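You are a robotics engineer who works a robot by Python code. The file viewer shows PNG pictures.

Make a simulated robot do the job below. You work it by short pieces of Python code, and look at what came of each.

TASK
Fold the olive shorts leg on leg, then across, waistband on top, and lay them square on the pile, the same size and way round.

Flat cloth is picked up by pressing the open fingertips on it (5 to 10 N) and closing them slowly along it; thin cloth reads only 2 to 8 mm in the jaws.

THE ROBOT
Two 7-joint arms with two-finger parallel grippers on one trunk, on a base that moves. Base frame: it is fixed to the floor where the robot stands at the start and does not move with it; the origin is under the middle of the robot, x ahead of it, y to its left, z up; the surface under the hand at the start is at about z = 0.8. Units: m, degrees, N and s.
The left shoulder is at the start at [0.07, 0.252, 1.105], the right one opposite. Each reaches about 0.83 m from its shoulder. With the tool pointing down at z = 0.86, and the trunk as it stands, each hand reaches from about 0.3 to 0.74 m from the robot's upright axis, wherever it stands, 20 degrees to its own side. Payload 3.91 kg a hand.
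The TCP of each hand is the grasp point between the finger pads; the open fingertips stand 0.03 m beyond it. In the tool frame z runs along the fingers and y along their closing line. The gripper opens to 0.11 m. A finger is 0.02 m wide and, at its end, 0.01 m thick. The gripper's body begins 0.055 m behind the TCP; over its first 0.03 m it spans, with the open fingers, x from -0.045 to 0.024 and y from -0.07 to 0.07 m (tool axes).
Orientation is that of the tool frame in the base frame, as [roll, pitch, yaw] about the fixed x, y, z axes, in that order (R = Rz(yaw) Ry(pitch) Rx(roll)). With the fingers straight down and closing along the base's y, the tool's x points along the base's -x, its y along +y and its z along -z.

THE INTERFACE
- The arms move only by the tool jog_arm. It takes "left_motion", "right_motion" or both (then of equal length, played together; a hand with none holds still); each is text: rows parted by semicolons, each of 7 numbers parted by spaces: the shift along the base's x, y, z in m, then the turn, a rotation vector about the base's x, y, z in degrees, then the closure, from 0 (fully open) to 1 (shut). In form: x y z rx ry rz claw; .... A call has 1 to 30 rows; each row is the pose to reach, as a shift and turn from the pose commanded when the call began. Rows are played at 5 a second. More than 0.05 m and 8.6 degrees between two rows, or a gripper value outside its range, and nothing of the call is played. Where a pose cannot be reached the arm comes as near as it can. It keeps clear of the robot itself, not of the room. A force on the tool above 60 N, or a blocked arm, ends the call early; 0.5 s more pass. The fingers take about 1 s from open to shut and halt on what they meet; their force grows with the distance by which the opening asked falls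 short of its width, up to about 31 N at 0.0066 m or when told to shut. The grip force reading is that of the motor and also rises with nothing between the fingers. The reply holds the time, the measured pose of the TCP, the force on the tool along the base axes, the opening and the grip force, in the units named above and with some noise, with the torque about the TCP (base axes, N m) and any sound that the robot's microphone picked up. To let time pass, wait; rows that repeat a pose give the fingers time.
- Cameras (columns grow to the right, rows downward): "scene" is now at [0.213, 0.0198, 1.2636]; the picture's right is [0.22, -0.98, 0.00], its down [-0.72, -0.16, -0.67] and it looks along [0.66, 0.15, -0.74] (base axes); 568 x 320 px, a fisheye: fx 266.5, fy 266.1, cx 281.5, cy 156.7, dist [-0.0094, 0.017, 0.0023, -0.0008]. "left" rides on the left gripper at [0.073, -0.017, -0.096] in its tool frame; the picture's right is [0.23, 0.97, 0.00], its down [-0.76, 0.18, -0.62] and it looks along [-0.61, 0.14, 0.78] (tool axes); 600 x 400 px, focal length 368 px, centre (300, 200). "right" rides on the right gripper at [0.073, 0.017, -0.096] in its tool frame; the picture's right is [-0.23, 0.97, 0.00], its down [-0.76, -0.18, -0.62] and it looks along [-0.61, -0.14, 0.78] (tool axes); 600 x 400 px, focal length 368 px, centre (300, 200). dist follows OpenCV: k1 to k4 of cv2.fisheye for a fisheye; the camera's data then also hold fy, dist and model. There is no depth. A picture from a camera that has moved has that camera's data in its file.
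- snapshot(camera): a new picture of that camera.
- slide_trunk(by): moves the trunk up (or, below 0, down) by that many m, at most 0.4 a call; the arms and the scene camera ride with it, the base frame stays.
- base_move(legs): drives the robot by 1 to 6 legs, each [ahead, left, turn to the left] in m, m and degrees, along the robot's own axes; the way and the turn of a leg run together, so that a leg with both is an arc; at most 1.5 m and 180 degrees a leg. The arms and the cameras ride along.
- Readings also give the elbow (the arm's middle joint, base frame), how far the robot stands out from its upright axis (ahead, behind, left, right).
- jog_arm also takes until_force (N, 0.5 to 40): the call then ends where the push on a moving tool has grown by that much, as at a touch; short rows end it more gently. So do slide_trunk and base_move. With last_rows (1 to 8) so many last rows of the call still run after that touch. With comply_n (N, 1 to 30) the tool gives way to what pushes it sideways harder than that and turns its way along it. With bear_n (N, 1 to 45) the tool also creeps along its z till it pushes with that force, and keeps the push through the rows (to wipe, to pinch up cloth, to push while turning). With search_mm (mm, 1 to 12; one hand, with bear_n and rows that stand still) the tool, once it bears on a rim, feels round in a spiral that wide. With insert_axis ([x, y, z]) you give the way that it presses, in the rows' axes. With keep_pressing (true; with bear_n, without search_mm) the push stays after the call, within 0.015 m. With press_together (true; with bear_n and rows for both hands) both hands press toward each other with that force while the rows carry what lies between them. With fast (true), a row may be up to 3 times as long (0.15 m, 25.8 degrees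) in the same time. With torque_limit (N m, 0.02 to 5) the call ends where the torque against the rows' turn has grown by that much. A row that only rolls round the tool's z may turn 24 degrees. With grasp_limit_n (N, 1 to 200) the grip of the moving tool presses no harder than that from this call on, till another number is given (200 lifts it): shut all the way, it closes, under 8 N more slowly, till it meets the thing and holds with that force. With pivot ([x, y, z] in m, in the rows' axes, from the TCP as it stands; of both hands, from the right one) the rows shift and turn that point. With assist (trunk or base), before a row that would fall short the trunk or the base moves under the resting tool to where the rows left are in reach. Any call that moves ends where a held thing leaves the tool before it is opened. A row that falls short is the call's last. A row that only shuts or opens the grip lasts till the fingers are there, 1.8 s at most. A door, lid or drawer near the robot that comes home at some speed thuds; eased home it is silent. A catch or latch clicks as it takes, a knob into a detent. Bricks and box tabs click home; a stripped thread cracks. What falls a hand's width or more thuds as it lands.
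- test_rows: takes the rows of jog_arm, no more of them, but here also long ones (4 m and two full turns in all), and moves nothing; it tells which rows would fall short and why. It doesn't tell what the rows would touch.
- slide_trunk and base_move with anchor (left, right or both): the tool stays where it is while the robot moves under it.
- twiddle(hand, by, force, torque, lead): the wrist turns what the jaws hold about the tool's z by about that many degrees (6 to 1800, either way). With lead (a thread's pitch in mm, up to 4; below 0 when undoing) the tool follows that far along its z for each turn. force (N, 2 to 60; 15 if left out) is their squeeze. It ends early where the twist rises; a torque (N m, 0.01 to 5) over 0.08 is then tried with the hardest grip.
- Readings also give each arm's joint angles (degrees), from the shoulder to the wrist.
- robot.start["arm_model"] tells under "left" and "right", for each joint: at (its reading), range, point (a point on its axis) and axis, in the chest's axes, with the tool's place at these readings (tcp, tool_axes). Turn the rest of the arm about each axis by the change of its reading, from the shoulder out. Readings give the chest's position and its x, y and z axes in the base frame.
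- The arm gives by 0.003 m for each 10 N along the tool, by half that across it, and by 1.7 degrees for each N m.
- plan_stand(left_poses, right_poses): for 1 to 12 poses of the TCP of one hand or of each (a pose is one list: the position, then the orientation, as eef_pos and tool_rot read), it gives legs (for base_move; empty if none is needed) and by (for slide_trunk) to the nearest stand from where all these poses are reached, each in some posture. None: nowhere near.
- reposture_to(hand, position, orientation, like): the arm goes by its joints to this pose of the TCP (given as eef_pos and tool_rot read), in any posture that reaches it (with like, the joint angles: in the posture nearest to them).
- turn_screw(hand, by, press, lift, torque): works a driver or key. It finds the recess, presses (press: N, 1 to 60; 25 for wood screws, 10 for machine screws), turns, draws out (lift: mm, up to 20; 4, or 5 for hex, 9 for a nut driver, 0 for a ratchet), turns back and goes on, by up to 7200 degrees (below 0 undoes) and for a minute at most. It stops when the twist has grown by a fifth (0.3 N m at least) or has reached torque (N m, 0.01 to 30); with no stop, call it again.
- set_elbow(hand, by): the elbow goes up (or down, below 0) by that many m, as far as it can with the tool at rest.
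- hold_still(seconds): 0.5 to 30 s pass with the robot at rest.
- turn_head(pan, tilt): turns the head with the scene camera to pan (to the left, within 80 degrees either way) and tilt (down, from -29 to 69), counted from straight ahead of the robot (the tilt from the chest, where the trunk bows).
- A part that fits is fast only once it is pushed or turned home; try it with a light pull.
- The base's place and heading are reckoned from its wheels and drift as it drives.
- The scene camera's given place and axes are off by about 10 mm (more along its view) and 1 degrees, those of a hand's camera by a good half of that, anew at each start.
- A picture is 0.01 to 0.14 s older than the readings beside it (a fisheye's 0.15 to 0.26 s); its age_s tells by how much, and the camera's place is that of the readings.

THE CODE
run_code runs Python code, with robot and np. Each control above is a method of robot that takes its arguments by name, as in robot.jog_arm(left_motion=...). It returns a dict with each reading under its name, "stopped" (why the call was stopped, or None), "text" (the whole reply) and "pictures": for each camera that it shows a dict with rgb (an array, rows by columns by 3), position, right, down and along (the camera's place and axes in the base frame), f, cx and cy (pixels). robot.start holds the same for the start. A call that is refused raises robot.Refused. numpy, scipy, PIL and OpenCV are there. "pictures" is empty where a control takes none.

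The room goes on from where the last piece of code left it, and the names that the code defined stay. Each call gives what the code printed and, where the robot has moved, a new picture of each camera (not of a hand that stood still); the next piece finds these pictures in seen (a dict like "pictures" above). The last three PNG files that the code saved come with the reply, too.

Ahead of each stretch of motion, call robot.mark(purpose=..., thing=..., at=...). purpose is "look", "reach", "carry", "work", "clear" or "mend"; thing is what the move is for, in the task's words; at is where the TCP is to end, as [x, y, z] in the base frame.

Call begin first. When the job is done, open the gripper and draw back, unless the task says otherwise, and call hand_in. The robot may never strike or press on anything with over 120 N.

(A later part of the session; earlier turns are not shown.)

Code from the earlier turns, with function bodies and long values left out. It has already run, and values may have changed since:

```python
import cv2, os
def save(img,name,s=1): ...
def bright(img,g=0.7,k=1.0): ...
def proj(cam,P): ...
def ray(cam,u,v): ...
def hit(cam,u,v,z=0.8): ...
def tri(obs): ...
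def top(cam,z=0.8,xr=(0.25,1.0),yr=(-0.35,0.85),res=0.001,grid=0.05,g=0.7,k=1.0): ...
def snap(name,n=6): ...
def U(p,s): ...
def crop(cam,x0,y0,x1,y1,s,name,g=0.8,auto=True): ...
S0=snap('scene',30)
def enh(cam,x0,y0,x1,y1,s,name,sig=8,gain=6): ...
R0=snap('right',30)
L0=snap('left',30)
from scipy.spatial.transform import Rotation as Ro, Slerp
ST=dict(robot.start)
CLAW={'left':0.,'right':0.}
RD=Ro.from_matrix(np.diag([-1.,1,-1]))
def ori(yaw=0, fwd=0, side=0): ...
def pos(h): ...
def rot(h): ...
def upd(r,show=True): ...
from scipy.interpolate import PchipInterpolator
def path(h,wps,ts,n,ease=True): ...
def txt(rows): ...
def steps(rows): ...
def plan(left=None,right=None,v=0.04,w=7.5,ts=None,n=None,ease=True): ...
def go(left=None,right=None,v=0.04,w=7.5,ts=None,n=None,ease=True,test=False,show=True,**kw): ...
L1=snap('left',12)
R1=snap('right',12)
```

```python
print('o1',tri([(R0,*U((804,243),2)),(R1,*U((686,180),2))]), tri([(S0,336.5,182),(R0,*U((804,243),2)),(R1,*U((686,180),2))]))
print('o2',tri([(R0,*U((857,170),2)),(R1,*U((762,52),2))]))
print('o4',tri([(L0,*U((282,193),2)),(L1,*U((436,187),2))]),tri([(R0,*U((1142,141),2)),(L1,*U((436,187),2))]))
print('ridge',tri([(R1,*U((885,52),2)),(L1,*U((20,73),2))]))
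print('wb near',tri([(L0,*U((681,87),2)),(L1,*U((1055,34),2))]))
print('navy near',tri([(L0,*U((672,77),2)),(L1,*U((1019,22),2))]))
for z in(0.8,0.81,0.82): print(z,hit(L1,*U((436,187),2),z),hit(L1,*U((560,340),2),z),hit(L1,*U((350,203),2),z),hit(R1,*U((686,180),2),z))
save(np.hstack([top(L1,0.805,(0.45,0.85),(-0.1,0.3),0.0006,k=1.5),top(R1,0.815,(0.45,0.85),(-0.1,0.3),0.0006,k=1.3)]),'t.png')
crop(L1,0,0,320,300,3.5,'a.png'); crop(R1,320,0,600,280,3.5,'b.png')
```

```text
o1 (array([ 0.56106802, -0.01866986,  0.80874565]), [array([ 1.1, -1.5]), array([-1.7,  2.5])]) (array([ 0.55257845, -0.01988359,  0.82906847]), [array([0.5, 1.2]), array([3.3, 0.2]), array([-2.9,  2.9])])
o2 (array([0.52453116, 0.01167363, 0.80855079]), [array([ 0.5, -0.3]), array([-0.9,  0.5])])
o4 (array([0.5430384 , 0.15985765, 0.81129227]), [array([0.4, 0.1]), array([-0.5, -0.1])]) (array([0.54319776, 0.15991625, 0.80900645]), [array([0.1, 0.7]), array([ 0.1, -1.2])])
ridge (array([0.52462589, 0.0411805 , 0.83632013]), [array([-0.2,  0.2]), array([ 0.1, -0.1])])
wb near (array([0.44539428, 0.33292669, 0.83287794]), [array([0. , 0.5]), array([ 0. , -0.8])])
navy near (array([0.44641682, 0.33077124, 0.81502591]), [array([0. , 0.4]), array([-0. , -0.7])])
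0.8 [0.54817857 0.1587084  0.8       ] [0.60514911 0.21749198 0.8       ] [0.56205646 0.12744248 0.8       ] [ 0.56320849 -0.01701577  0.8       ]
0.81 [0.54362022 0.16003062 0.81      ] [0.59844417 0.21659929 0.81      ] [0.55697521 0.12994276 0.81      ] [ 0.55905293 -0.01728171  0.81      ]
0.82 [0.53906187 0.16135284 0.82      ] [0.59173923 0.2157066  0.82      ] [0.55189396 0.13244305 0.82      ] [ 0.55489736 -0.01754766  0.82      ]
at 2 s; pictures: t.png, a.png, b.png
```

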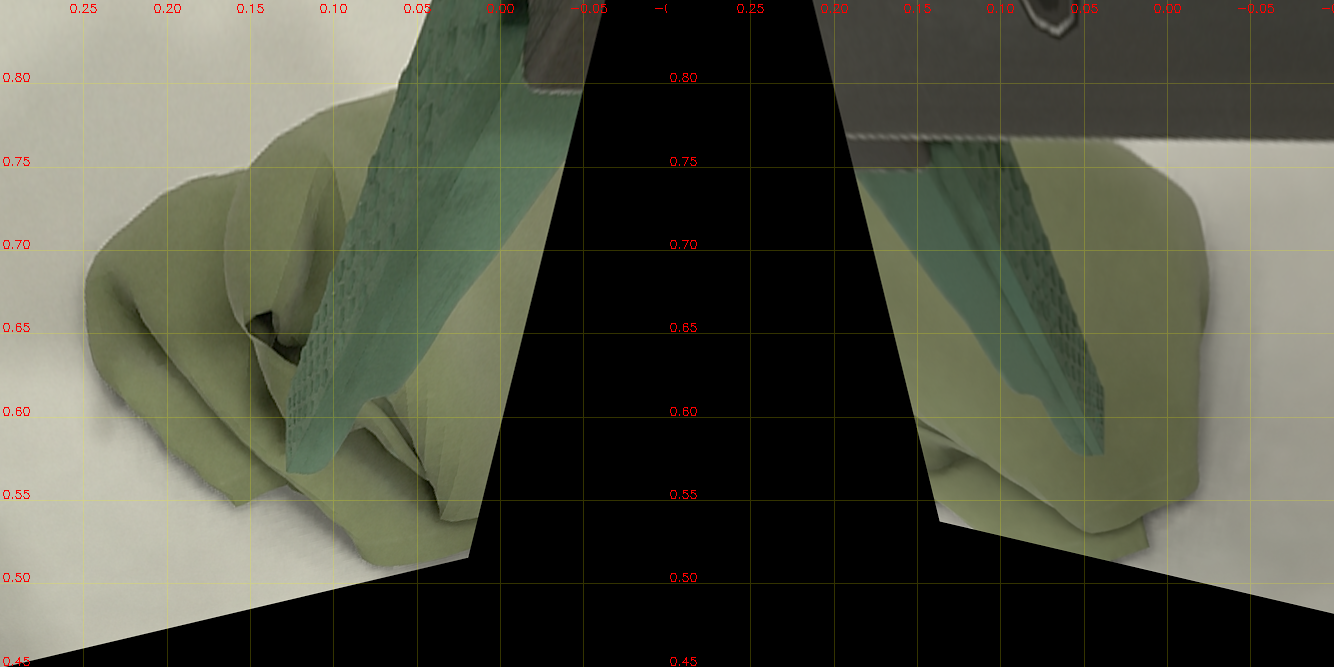

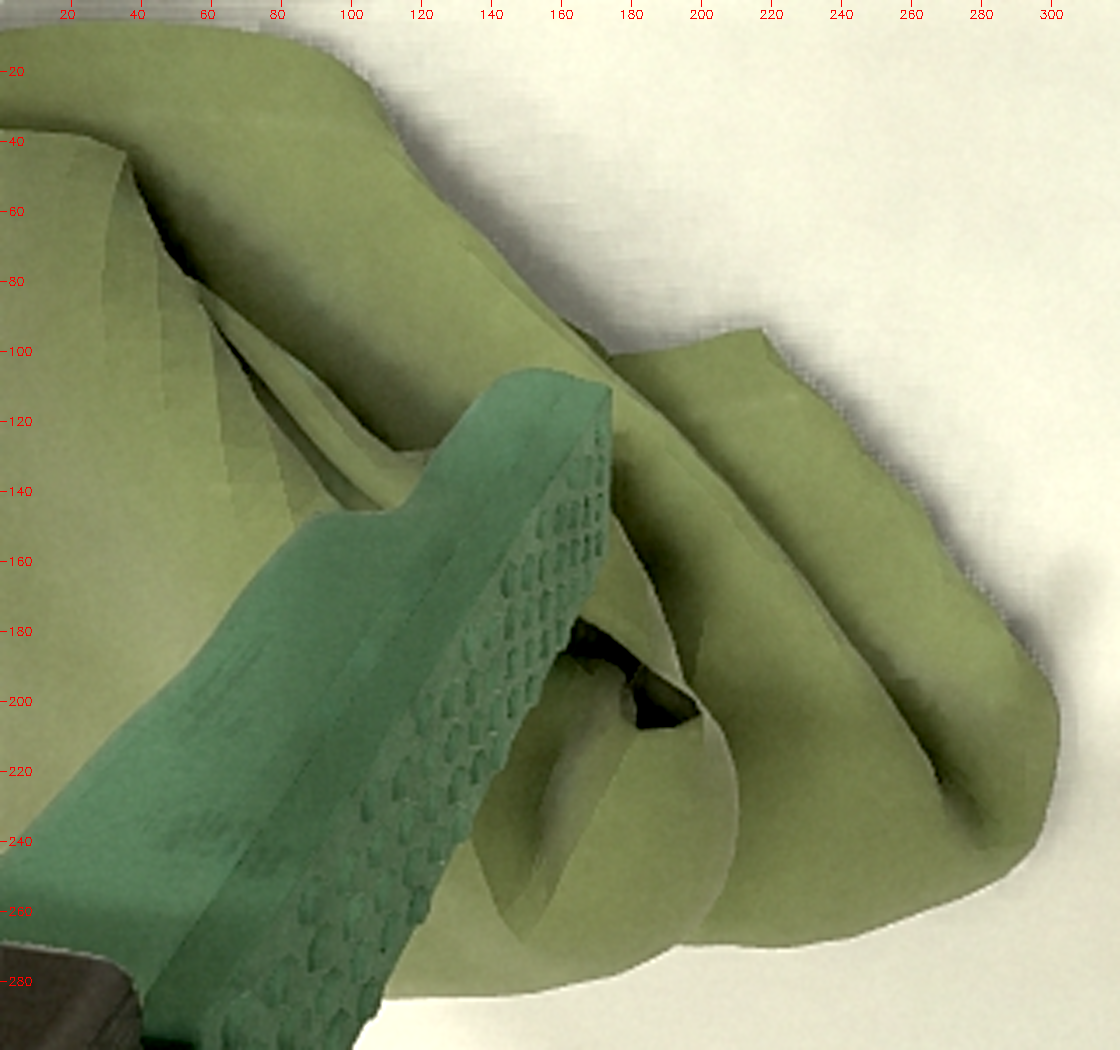

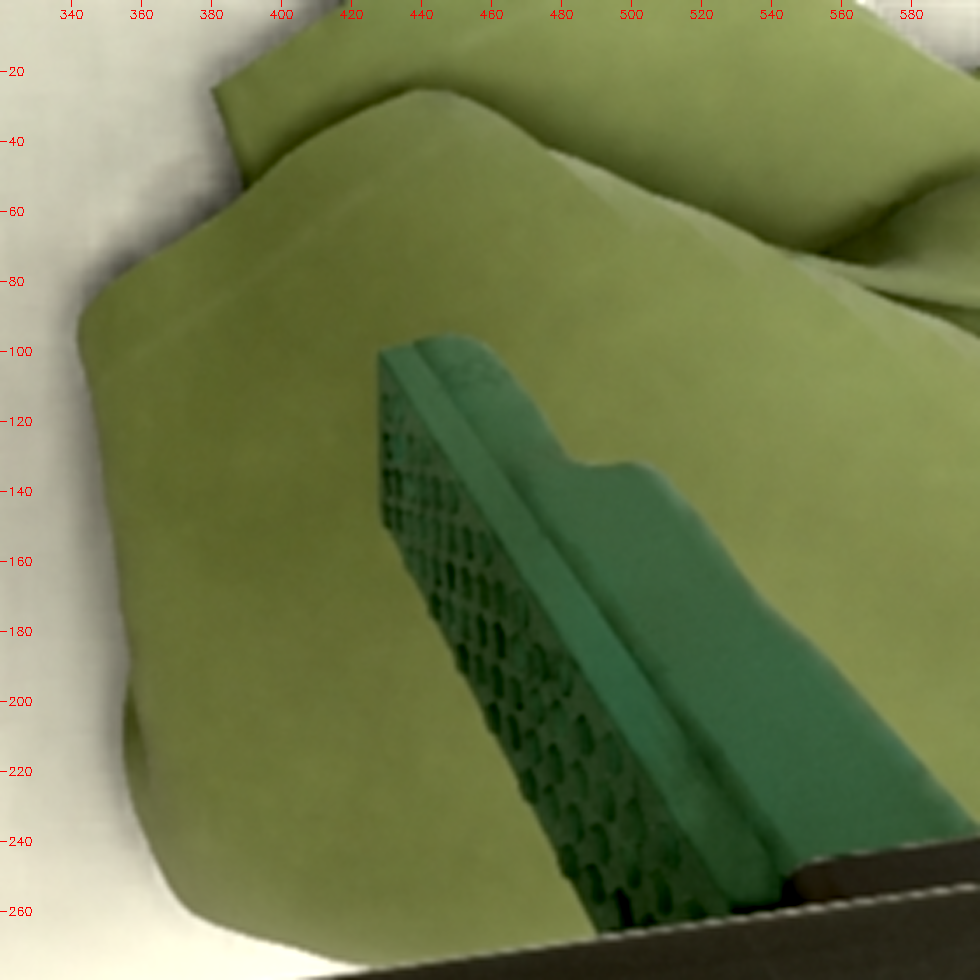

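```python
def cl(wd): return 1-wd/0.11
def still(h,claws): 
    CLAW[h]=float(claws[-1]); return txt([[0,0,0,0,0,0,c] for c in claws])
robot.mark(purpose='reach',thing='olive shorts, hem corner',at=[0.581,0.180,0.83])
r=go(left=[([0.57,0.185,0.90],ori(-38),cl(0.055)),([0.581,0.180,0.85],ori(-45),cl(0.048))],v=0.03)
L2=snap('left',8)
save(bright(L2['rgb'],0.6,1.5),'l.png',2)
def tips(h,cam,w=None,dz=0):
    p,R=pos(h),rot(h).as_matrix(); w=ST[h+'_width'] if w is None else w
    out=[]
    for s in(-1,1):
        q=[p+R@np.array([a,s*(w/2+b),0.03])+[0,0,dz] for a,b in[(-.01,0),(.01,0),(.01,.01),(-.01,.01)]]
        out.append(proj(cam,np.array(q)))
    return out
def showtips(h,cam,name,z=0.803,k=1.5):
    im=cv2.resize(bright(cam['rgb'],0.6,k),None,fx=2,fy=2,interpolation=cv2.INTER_CUBIC)
    for dz,c in((0,(0,255,255)),(z+0.03-pos(h)[2],(255,0,0))):
        for q in tips(h,cam,dz=dz): cv2.polylines(im,[(q*2).astype(np.int32)],True,c,1)
    save(im,name)
showtips('left',L2,'l.png')
```

```text
t 4.2 stopped: None
  left [0.5748, 0.185, 0.8861] [-179.9, -0.1, 139.9] F [0.1, 0.2, 0.0] w 0.0495 g 0.0
  right [0.5298, -0.0401, 0.9598] [179.9, -0.1, 179.9] F [0.2, -0.2, 0.1] w 0.087 g 0.1
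   left hand out of reach, approached as far as the arm can: row 8 (row 8: joint 1, 2 at its end (1 is at the shoulder); short by 0.021 m and 3.0 degrees) | left joints allow a turn about the tool's z of: [180.0, -160.0]
at 4 s; pictures: scene, left, l.png
```

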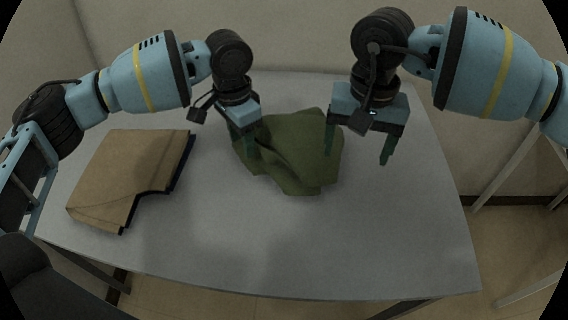

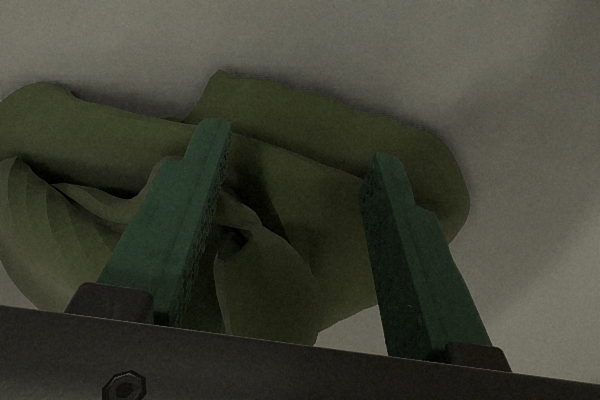

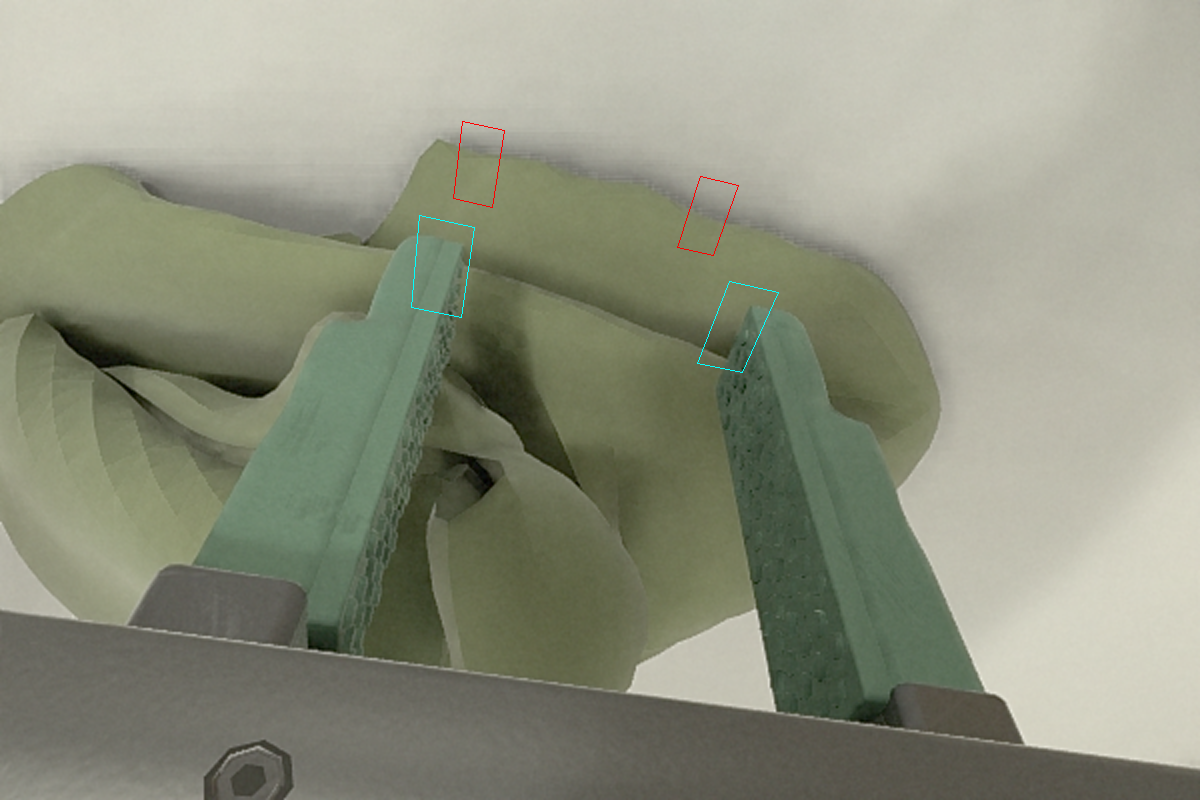

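```python
AM=robot.start['arm_model']
def chest(): return np.array(ST['chest position'],float),np.array(ST['chest axes'],float).T
def fk(h,q,ch=None):
    m=AM[h]; R=np.eye(3); t=np.zeros(3); pts=[]
    for i in range(7):
        a=np.array(m['axis'][i]); a=a/np.linalg.norm(a); p=np.array(m['point'][i]); pts.append(R@p+t)
        Ri=Ro.from_rotvec(a*np.radians(q[i]-m['at'][i])).as_matrix()
        t=t+R@(p-Ri@p); R=R@Ri
    c,C=ch or chest()
    return c+C@(R@np.array(m['tcp'])+t), C@R@np.array(m['tool_axes']).T, [c+C@p for p in pts]
for h in('left','right'):
    q=ST[h+'_joint angles']; p,R,pts=fk(h,q); print(h,q,ST[h+'_elbow'],p.round(4),pos(h),np.round(pts[3],3), Ro.from_matrix(R).as_euler('xyz',degrees=True).round(1))
print(ST['chest position'],ST['chest axes'],ST['trunk travel left (down, up)'])
from scipy.optimize import least_squares
def ik(h,p,R,q0,ch=None,elbz=None,reg=0.0005):
    rg=np.array(AM[h]['range']); Rm=R.as_matrix()
    def f(q):
        pp,RR,pts=fk(h,q,ch)
        e=[(pp-p)*100,Ro.from_matrix(RR@Rm.T).as_rotvec()*20,(q-q0)*reg]
        if elbz is not None: e.append([(pts[3][2]-elbz)*3])
        return np.concatenate(e)
    s=least_squares(f,np.clip(q0,rg[:,0]+.1,rg[:,1]-.1),bounds=(rg[:,0],rg[:,1]))
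    pp,RR,pts=fk(h,s.x,ch)
    return s.x,np.linalg.norm(pp-p),pts[3]
for h,p,R in(('left',[0.581,0.18,0.83],ori(-45)),('right',[0.55,-0.1,0.83],ori(0))):
  for q0 in (np.array(ST[h+'_joint angles']),np.array([60,50,-40 if h=='right' else -40,80,0,60,0.])):
    for ez in(1.2,1.15,1.1,1.05,1.0,0.95):
        q,e,el=ik(h,np.array(p),R,q0,elbz=ez); print(h,ez,q.round(0),round(e,4),el.round(2))
d=np.array([0.582,0.178,0.83])-pos('left')
print(robot.test_rows(left_motion=txt([[*d,0,0,-5,0.5]]))['text'])
```

```text
left [-64.9, 146.6, 91.6, 85.6, 86.6, -89.0, 12.2] [0.364, 0.41, 1.0841] [0.5751 0.1858 0.886 ] [0.5748 0.185  0.8861] [0.364 0.41  1.083] [-1.799e+02 -1.000e-01  1.400e+02]
right [131.9, 16.0, -99.5, 86.3, -77.5, 84.8, -111.2] [0.391, -0.315, 1.1712] [ 0.5295 -0.0398  0.96  ] [ 0.5298 -0.0401  0.9598] [ 0.391 -0.315  1.171] [179.9  -0.  179.9]
[0.0525, -0.0, 1.1145] [[0.8711, 0.0, -0.491], [0.0, 1.0, 0.0001], [0.491, -0.0001, 0.8711]] [-0.369, 0.145]
left 1.2 [-66. 147.  84.  84.  86. -79.   7.] 0.0059 [0.36 0.41 1.07]
left 1.15 [-66. 147.  84.  84.  86. -79.   7.] 0.0059 [0.36 0.41 1.07]
left 1.1 [-66. 147.  84.  84.  86. -79.   7.] 0.0059 [0.36 0.41 1.07]
left 1.05 [-66. 147.  84.  84.  86. -79.   7.] 0.0059 [0.36 0.41 1.07]
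left 1.0 [-66. 147.  84.  84.  86. -79.   7.] 0.0059 [0.36 0.41 1.07]
left 0.95 [-66. 147.  84.  84.  86. -79.   7.] 0.0059 [0.36 0.41 1.07]
left 1.2 [ 140.   17. -142.   82.  123.  -52.   -2.] 0.0 [0.38 0.33 1.2 ]
left 1.15 [ 131.   26. -123.   82.  105.  -64.    5.] 0.0 [0.38 0.37 1.15]
left 1.1 [ 120.   30. -106.   82.   93.  -75.    6.] 0.0 [0.37 0.39 1.1 ]
left 1.05 [109.  31. -88.  82.  81. -85.   6.] 0.0 [0.37 0.4  1.05]
left 1.0 [ 97.  29. -70.  82.  70. -96.   3.] 0.0 [0.36 0.39 1.  ]
left 0.95 [  87.   24.  -51.   82.   56. -106.   -2.] 0.0 [0.34 0.37 0.95]
right 1.2 [ 140.   10. -138.   86.  -60.   52. -124.] 0.0 [ 0.39 -0.29  1.2 ]
right 1.15 [ 130.   18. -121.   86.  -76.   64. -118.] 0.0 [ 0.39 -0.33  1.15]
right 1.1 [ 120.   22. -106.   86.  -88.   75. -117.] 0.0 [ 0.39 -0.35  1.1 ]
right 1.05 [ 110.   24.  -90.   86.  -99.   85. -118.] 0.0 [ 0.38 -0.36  1.05]
right 1.0 [  99.   22.  -75.   86. -109.   95. -120.] 0.0 [ 0.37 -0.35  1.  ]
right 0.95 [  88.   18.  -59.   86. -122.  106. -125.] 0.0 [ 0.36 -0.33  0.95]
right 1.2 [ 140.   11. -137.   86.  120.  -52.   56.] 0.0 [ 0.39 -0.29  1.2 ]
right 1.15 [ 130.   18. -121.   86.  103.  -64.   62.] 0.0 [ 0.39 -0.33  1.15]
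right 1.1 [ 120.   22. -105.   86.   92.  -75.   63.] 0.0 [ 0.39 -0.35  1.1 ]
right 1.05 [109.  24. -90.  86.  81. -85.  62.] 0.0 [ 0.38 -0.36  1.05]
right 1.0 [ 99.  22. -74.  86.  70. -96.  60.] 0.0 [ 0.37 -0.35  1.  ]
right 0.95 [  88.   18.  -58.   86.   58. -106.   55.] 0.0 [ 0.36 -0.33  0.95]
left hand would fall short: row 1 (row 1: joint 1, 2 at its end (1 is at the shoulder); short by 0.048 m and 4.0 degrees; another posture of the arm reaches the last pose; with assist the robot looks for a place from which the rows are in reach)
at 4 s; pictures: scene
```

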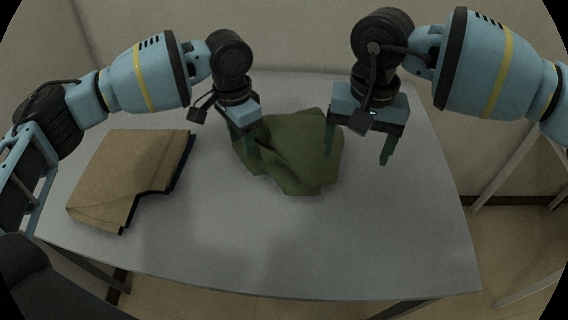

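```python
robot.mark(purpose='mend',thing='left arm posture, to reach the olive shorts',at=[0.56,0.21,0.97])
r=go(left=[([0.54,0.25,1.0],ori(-40))])
q,e,el=ik('left',np.array([0.56,0.21,0.97]),ori(-45),np.array([125,28,-110,82,95,-75,6.]),elbz=1.17); print(q,e,el)
try:
    r=upd(robot.reposture_to(hand='left',position=[0.56,0.21,0.97],orientation=list(ori(-45).as_euler('xyz',degrees=True)),like=[float(x) for x in q]))
    print(ST['left_joint angles'])
except robot.Refused as ex: print('refused',ex)
```

```text
t 5.6 stopped: None
  left [0.5395, 0.2499, 1.0006] [-179.8, -0.1, 140.0] F [0.0, 0.0, -0.2] w 0.0495 g 0.1
  right [0.5299, -0.0402, 0.9598] [179.9, -0.1, 179.9] F [0.2, 0.1, 0.2] w 0.087 g 0.2
   left joints allow a turn about the tool's z of: [180.0, -160.0]
[ 134.22879034   37.37670327 -102.15782496   90.09365827  101.70553231
  -86.98623496    6.16934963] 1.2742138515085798e-07 [0.34452866 0.43083409 1.17005844]
t 13.1 stopped: None
  left [0.5602, 0.2101, 0.9703] [-179.9, -0.1, 135.1] F [0.0, -0.1, -0.2] w 0.0495 g 0.1
  right [0.5301, -0.0402, 0.9597] [179.9, -0.1, 179.9] F [0.1, -0.1, 0.2] w 0.087 g 0.0
[130.5, 37.8, -96.8, 90.0, 98.8, -90.1, 6.7]
at 13 s; pictures: scene, left
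```

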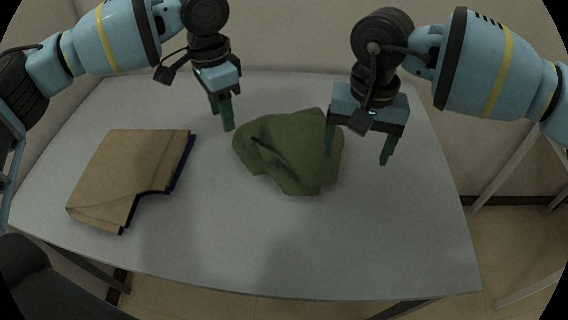

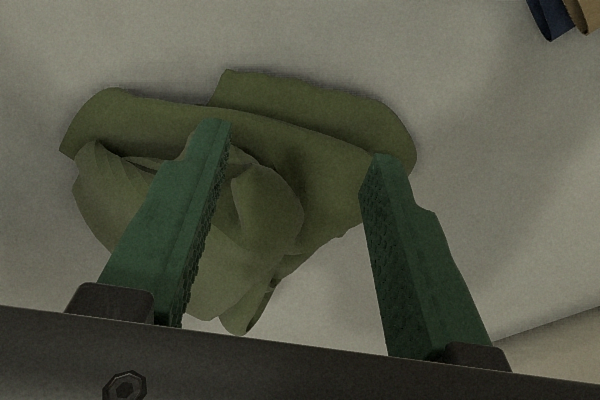

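```python
robot.mark(purpose='reach',thing='olive shorts, hem corner',at=[0.581,0.178,0.83])
r=go(left=[([0.579,0.181,0.89],ori(-45),cl(0.048)),([0.581,0.178,0.848],ori(-45),cl(0.048))],v=0.035)
r=go(left=[([0.581,0.178,0.82],ori(-45))],v=0.006,ease=False,until_force=3)
L2=snap('left',4); showtips('left',L2,'l.png')
```

```text
t 14.7 stopped: None
  left [0.5807, 0.1779, 0.8476] [179.6, 0.2, 135.1] F [-0.1, 0.0, 0.0] w 0.0465 g 0.0
  right [0.53, -0.0401, 0.9597] [179.9, -0.1, 179.9] F [0.0, 0.1, -0.1] w 0.087 g 0.2
   left joints allow a turn about the tool's z of: [170.0, -160.0]
t 16.3 stopped: stopped in row 5 (left hand): the force on the tool changed by as much as was asked; the commanded pose now lies on the row's line, as far along as the tool got
  left [0.5808, 0.1773, 0.8315] [-180.0, 0.0, 135.0] F [0.2, 0.2, 1.5] w 0.0465 g 0.0
  right [0.5298, -0.0402, 0.9597] [179.9, -0.1, 179.9] F [0.2, 0.1, 0.3] w 0.087 g 0.0
   left joints allow a turn about the tool's z of: [170.0, -160.0] | stopped in row 5 (left hand): the force on the tool changed by as much as was asked; the commanded pose now lies on the row's line, as far along as the tool got
at 16 s; pictures: scene, left, l.png
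```

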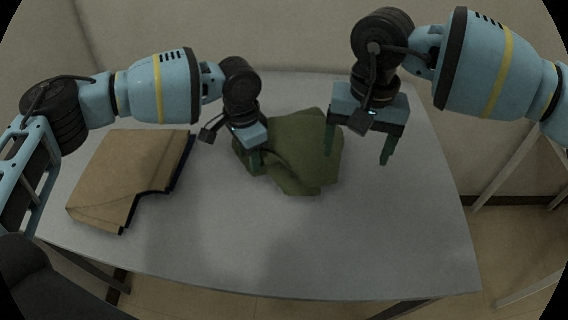

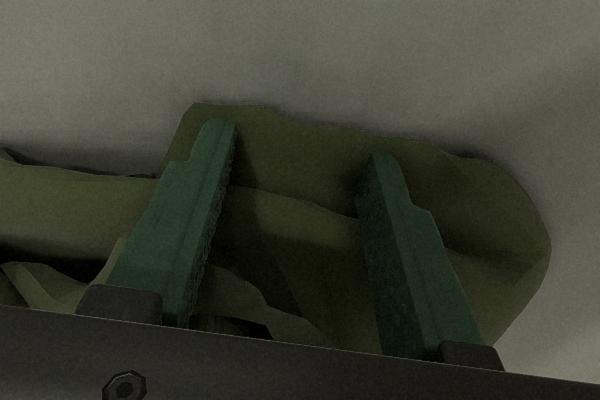

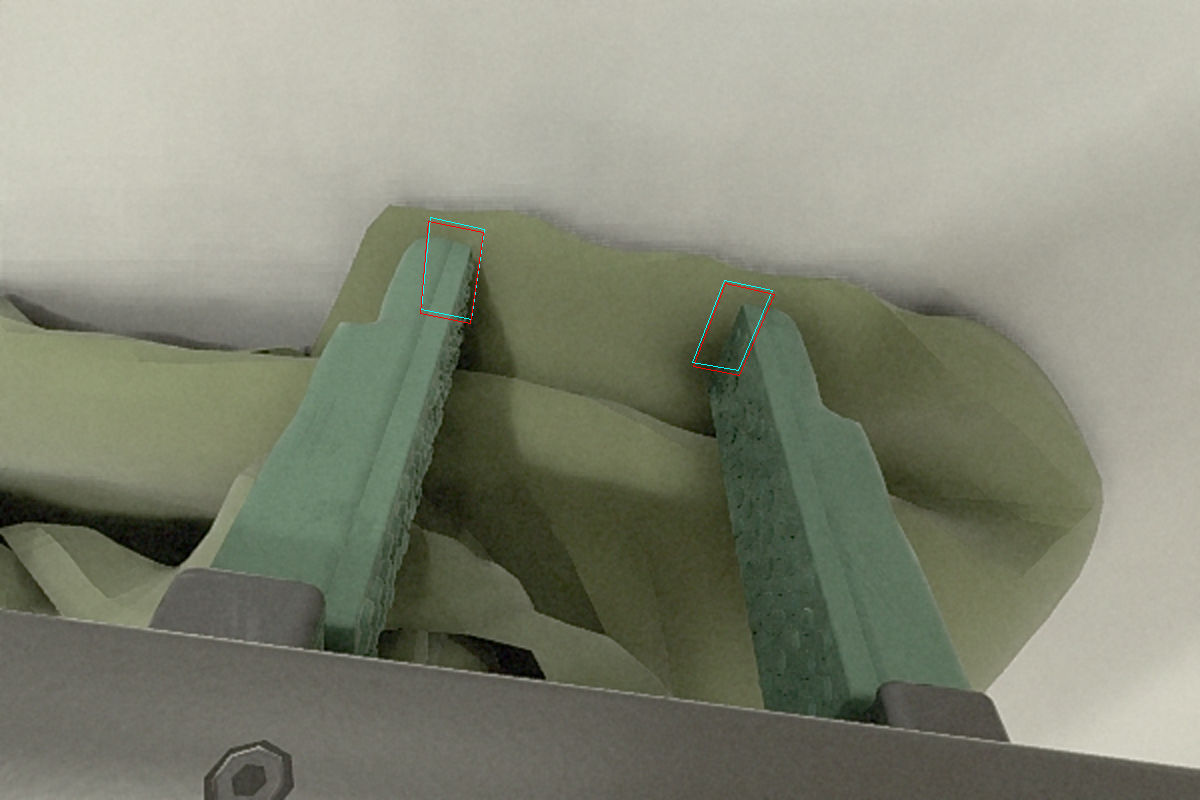

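```python
def pinch(hs,n=8,f=7,**kw):
    a={}
    for h in hs:
        c0=CLAW[h]; a[h+'_motion']=still(h,[c0]+list(np.linspace(c0,1,n+1)[1:])+[1])
    return upd(robot.jog_arm(**a,bear_n=f,**kw))
r=pinch(['left'])
robot.mark(purpose='work',thing='olive shorts, lift to spread',at=[0.54,0.2,0.92])
r=go(left=[([0.57,0.185,0.87],),([0.54,0.2,0.92],)],v=0.025)
L2=snap('left',4); save(bright(L2['rgb'],0.6,1.5),'l.png',2)
```

```text
t 18.6 stopped: None
  left [0.5812, 0.1783, 0.8304] [179.8, 0.1, 135.1] F [0.4, 1.3, 7.8] w 0.0032 g 30.8
  right [0.5296, -0.0402, 0.96] [179.9, -0.1, 179.9] F [0.3, -0.2, 0.2] w 0.087 g 0.1
   left joints allow a turn about the tool's z of: [170.0, -160.0]
t 20.2 stopped: None
  left [0.54, 0.1999, 0.9161] [-179.9, -0.2, 135.1] F [0.3, -0.2, -1.6] w 0.0025 g 30.8
  right [0.5302, -0.0401, 0.9596] [179.9, -0.1, 179.9] F [0.1, 0.0, 0.1] w 0.087 g 0.1
   left joints allow a turn about the tool's z of: [180.0, -160.0]
at 21 s; pictures: scene, left, l.png
```

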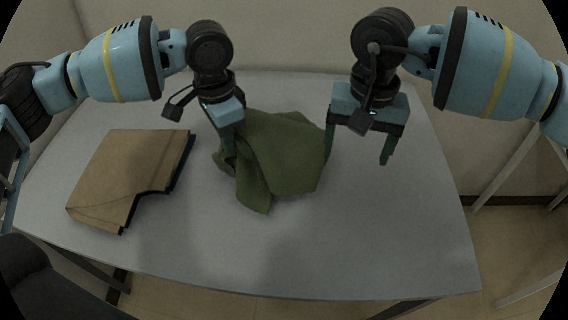

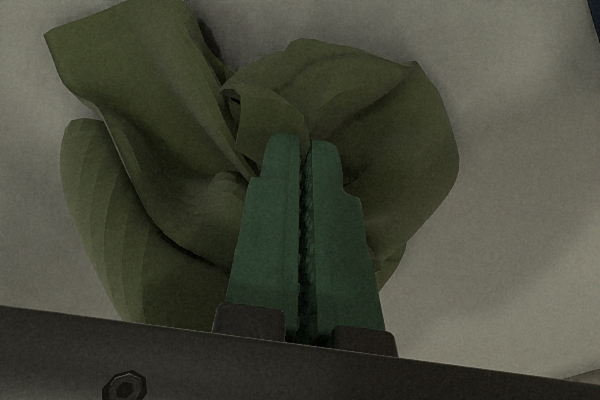

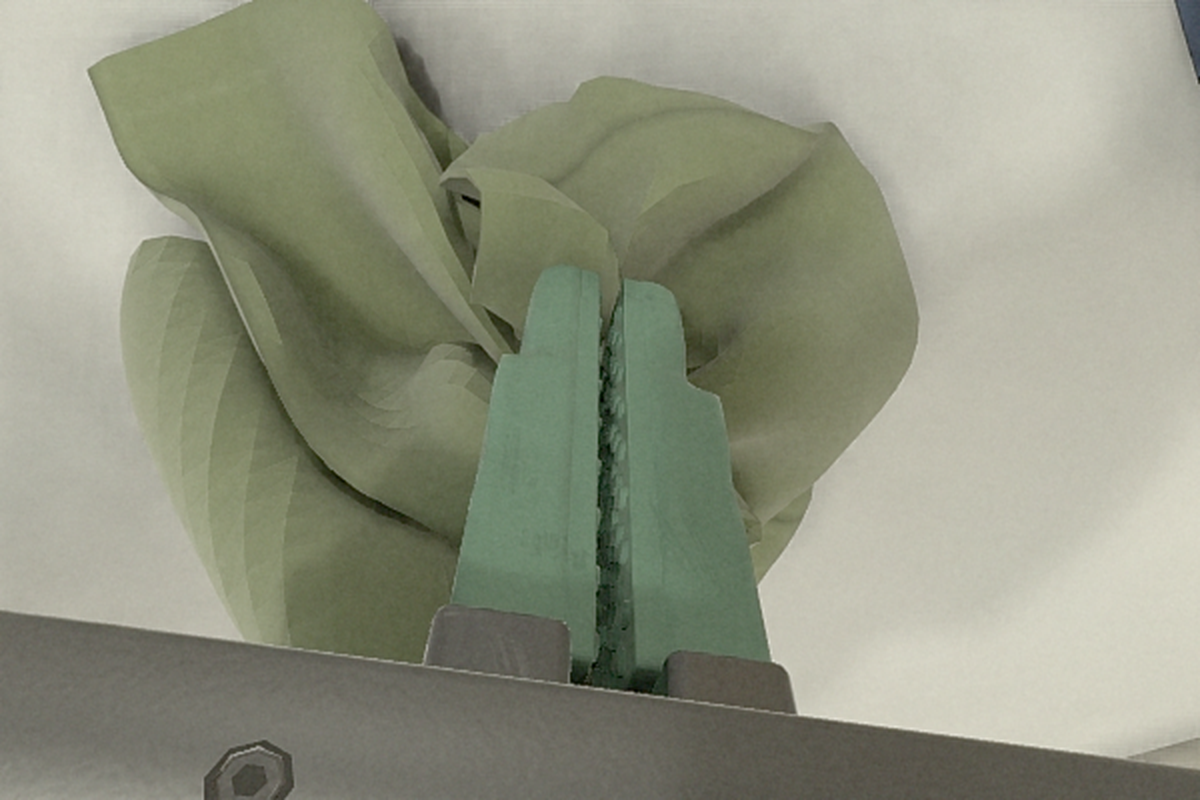

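```python
robot.mark(purpose='work',thing='olive shorts, lift to spread',at=[0.52,0.22,1.18])
L=[([0.52,0.22,1.18],ori(-20,15,-15))]; Rr=[([0.47,-0.14,1.02],ori(15))]
go(left=L,right=Rr,test=True)
r=go(left=L,right=Rr,v=0.03)
S=snap('scene',6); R2=snap('right',4); save(bright(S['rgb']),'s.png',2.5); save(bright(R2['rgb'],0.6,1.3),'r.png',2)
```

```text
9 rows; every row is in reach
t 23.6 stopped: None
  left [0.52, 0.2201, 1.1805] [-170.4, 19.2, 161.3] F [-0.2, -0.1, -2.7] w 0.0025 g 30.8
  right [0.4693, -0.1397, 1.0202] [-179.9, 0.2, -164.9] F [0.5, 0.2, 0.1] w 0.087 g 0.0
   left joints allow a turn about the tool's z of: [200.0, -140.0] | right joints allow a turn about the tool's z of: [310.0, -50.0]
at 26 s; pictures: scene, right, left, s.png, r.png
```

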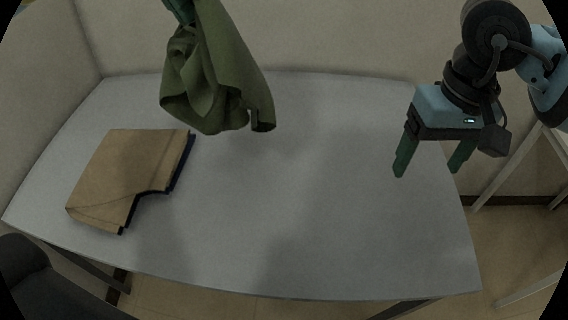

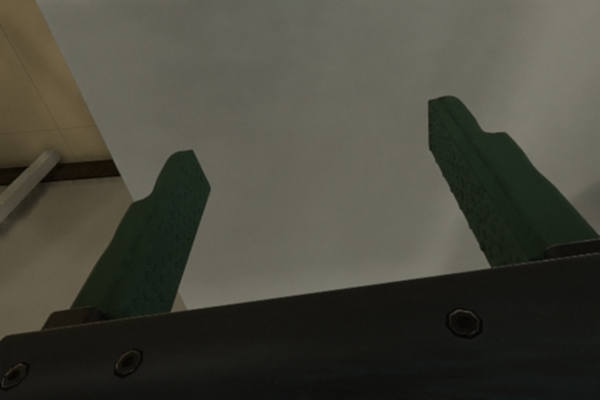

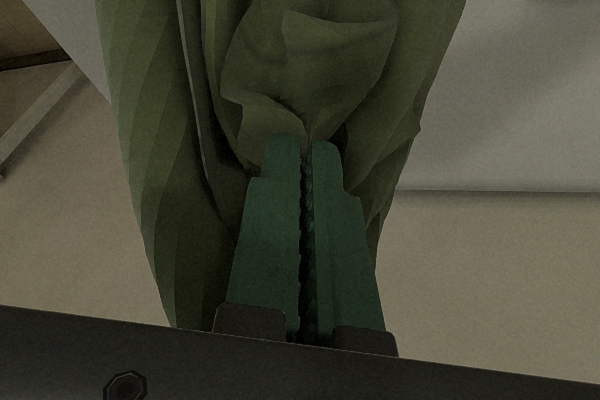

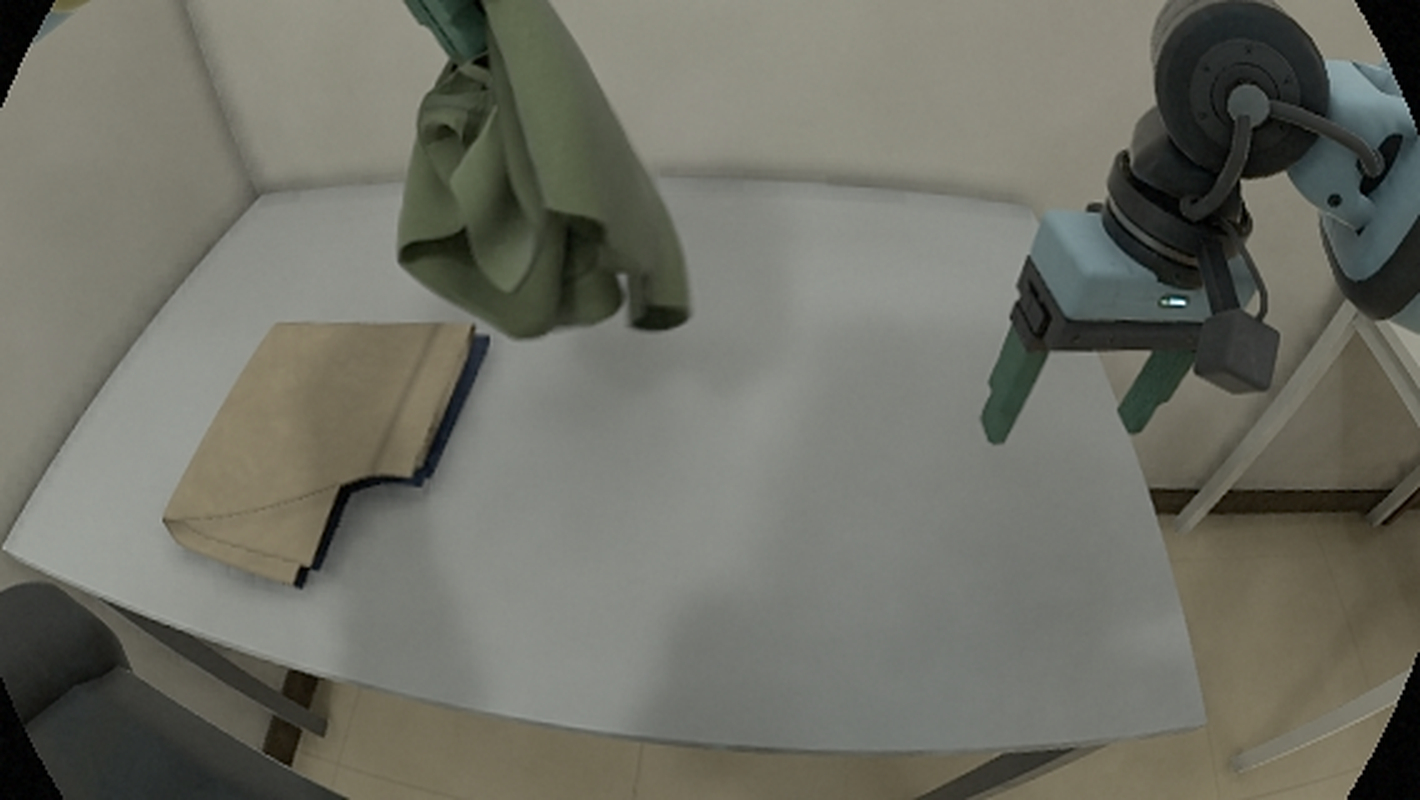

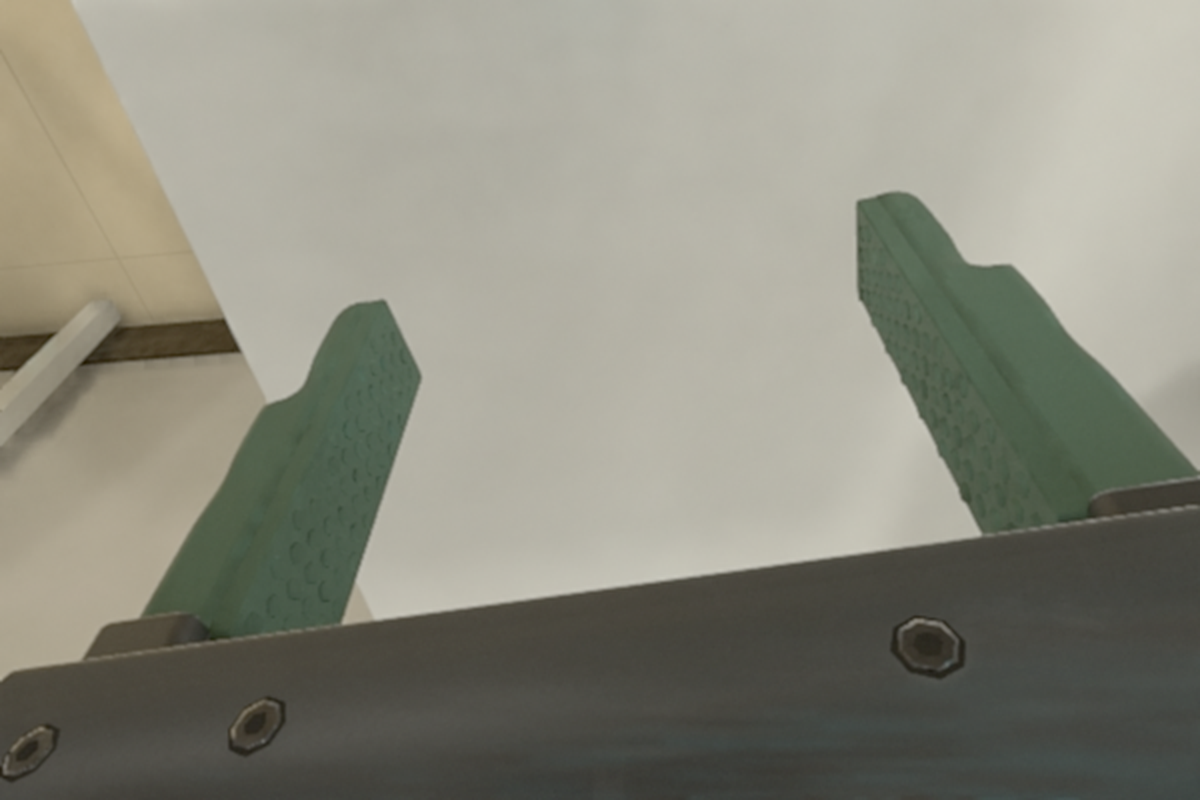

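```python
robot.mark(purpose='look',thing='olive shorts in the left hand',at=list(pos('left')))
r=upd(robot.turn_head(pan=12.8,tilt=33))
S=snap('scene',10); crop(S,130,0,340,230,5,'a.png',g=0.6)
L2=snap('left',8); save(bright(L2['rgb'],0.6,1.8),'l.png',2)
print(proj(S,pos('left')), S['position'],S['along'])
```

```text
t 27.6 stopped: None
  left [0.5196, 0.2199, 1.1803] [-170.5, 19.1, 161.2] F [-0.2, 0.3, -2.7] w 0.0025 g 31.2
  right [0.4696, -0.1395, 1.02] [-179.9, 0.2, -165.0] F [0.4, 0.0, 0.3] w 0.087 g 0.0
[187.07427785  89.75926392] [0.2257 0.0227 1.2871] [ 0.818   0.1862 -0.5443]
at 28 s; pictures: scene, a.png, l.png
```

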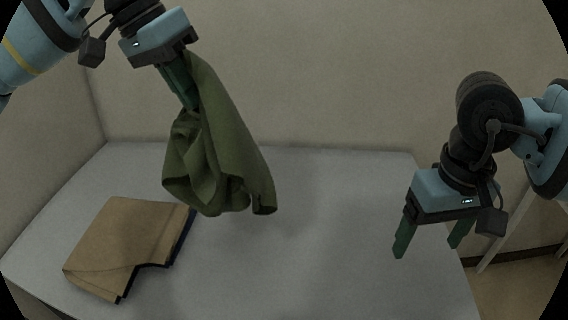

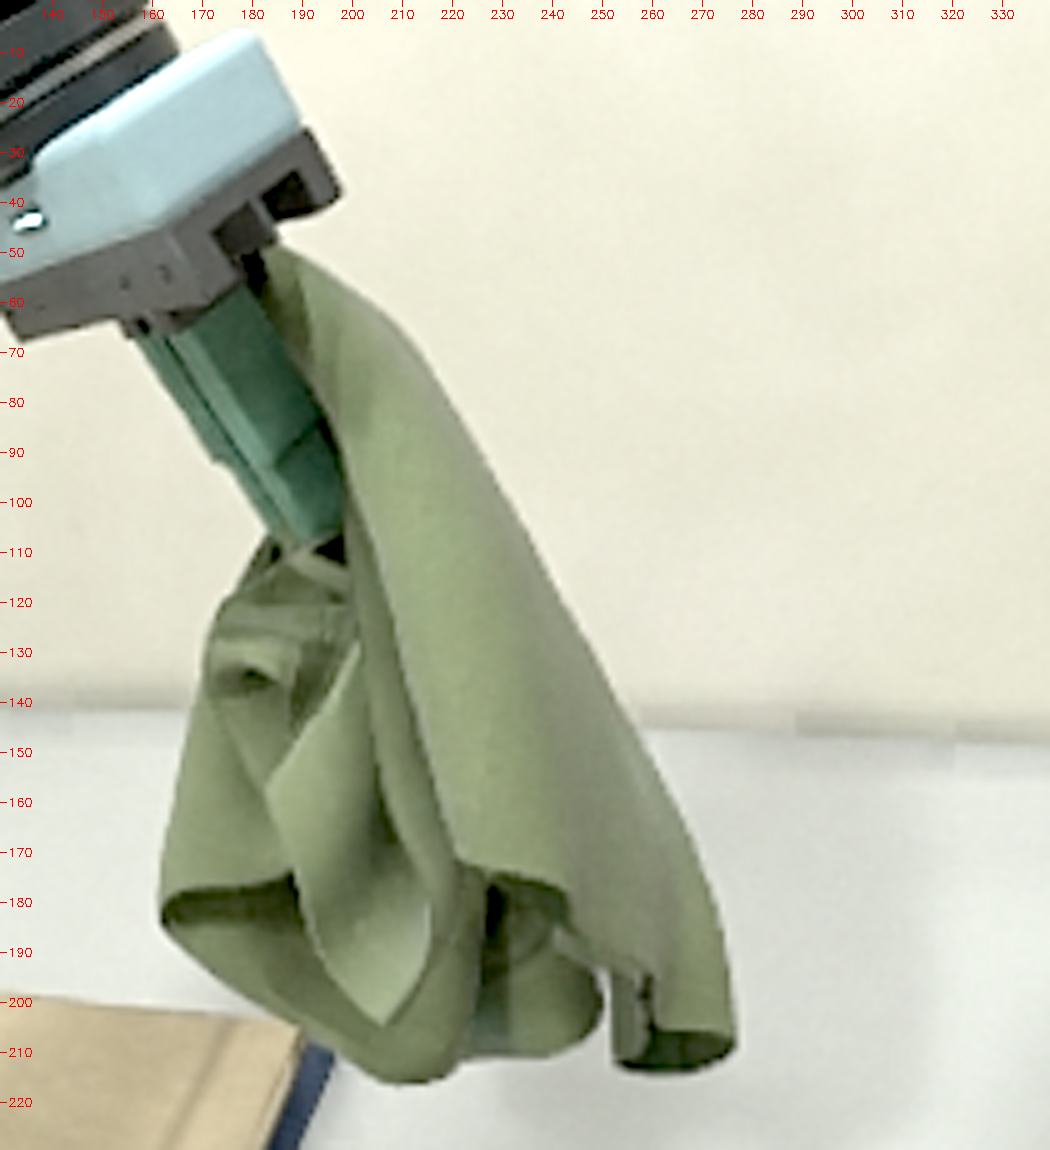

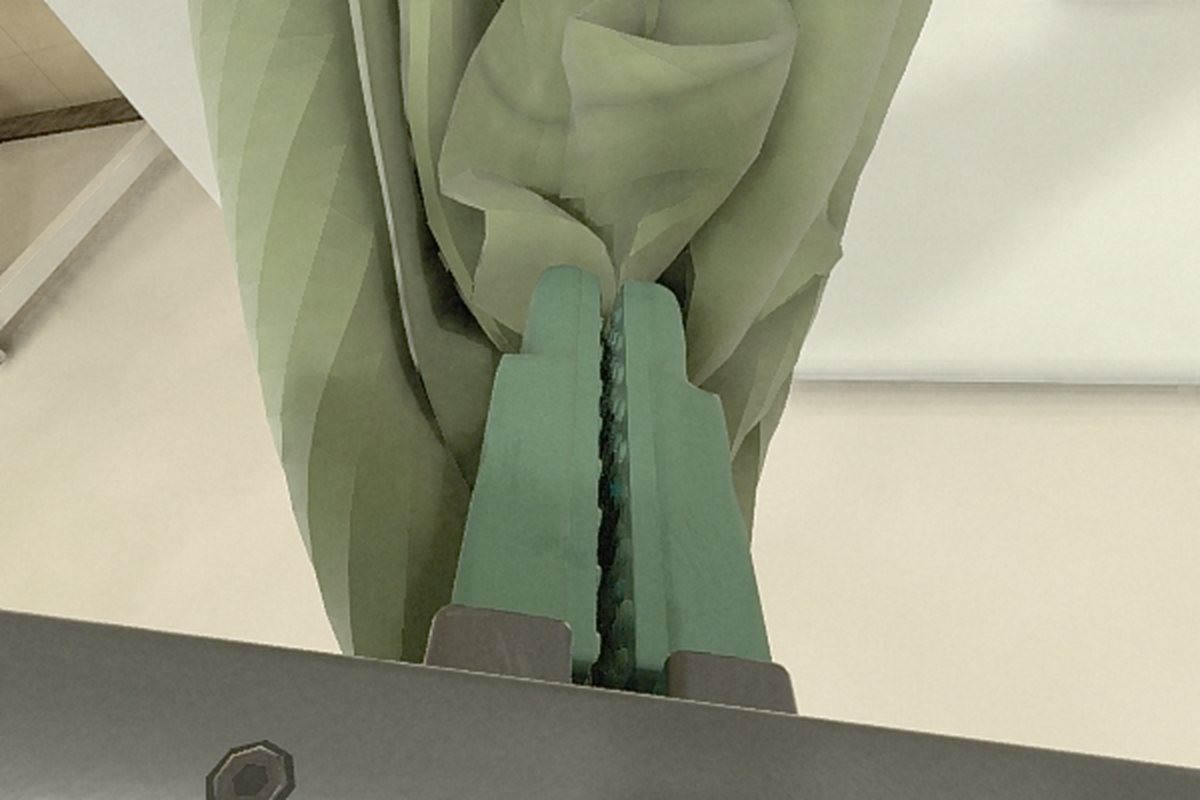

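```python
def ori2(az=0,tilt=0,roll=0):
    return Ro.from_euler('z',az,degrees=True)*Ro.from_euler('y',-tilt,degrees=True)*Ro.from_euler('z',roll,degrees=True)*RD
def iks(h,wps,ch=None,q0=None,ez=None):
    q=np.array(ST[h+'_joint angles']) if q0 is None else q0
    for w in wps:
        q,e,el=ik(h,np.array(w[0],float),w[1],q,ch,elbz=ez,reg=0.002); print(h,np.round(w[0],3),q.round(0),'err',round(e,4),'elb',el.round(2))
    return q
Rr=[([0.48,-0.08,0.97],ori2(50,55))]
iks('right',Rr); go(right=Rr,test=True)
S3=S
for d in(0.4,0.45,0.5,0.55): print(S['position']+d*ray(S,265,210), S['position']+d*ray(S,206,204))
```

```text
right [ 0.48 -0.08  0.97] [ 115.   52.  -90.  132. -131.   44. -134.] err 0.0 elb [ 0.3  -0.5   1.09]
11 rows; every row is in reach
[0.49804541 0.10991782 1.00740431] [0.47296579 0.19314776 1.02287549]
[0.53208858 0.12082005 0.97244234] [0.50387401 0.21445373 0.98984742]
[0.56613176 0.13172228 0.93748038] [0.53478224 0.2357597  0.95681936]
[0.60017494 0.1426245  0.90251842] [0.56569046 0.25706568 0.92379129]
at 28 s; pictures: scene
```

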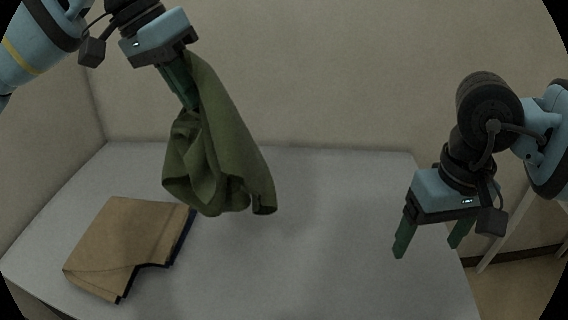

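```python
Rr=[([0.53,-0.08,0.96],ori2(62,68))]
iks('right',Rr); t=go(right=Rr,test=True)
if 'every row' in t['text']:
    robot.mark(purpose='reach',thing='olive shorts, hanging corner',at=[0.53,-0.08,0.96])
    r=go(right=Rr,w=8.3)
    R3=snap('right',10); save(bright(R3['rgb'],0.6,1.3),'r.png',2.2)
    S3=snap('scene',10)
```

```text
right [ 0.53 -0.08  0.96] [ 113.   53.  -95.  117. -110.   15. -167.] err 0.0 elb [ 0.29 -0.5   1.07]
14 rows; every row is in reach
t 30.9 stopped: None
  left [0.5196, 0.2199, 1.1804] [-170.4, 19.1, 161.2] F [-0.4, 0.2, -2.6] w 0.0025 g 31.1
  right [0.5303, -0.0806, 0.9602] [179.8, 67.8, -117.9] F [0.3, 0.2, 0.2] w 0.087 g 0.1
   right joints allow a turn about the tool's z of: [360.0, -60.0]
at 31 s; pictures: scene, right, r.png
```

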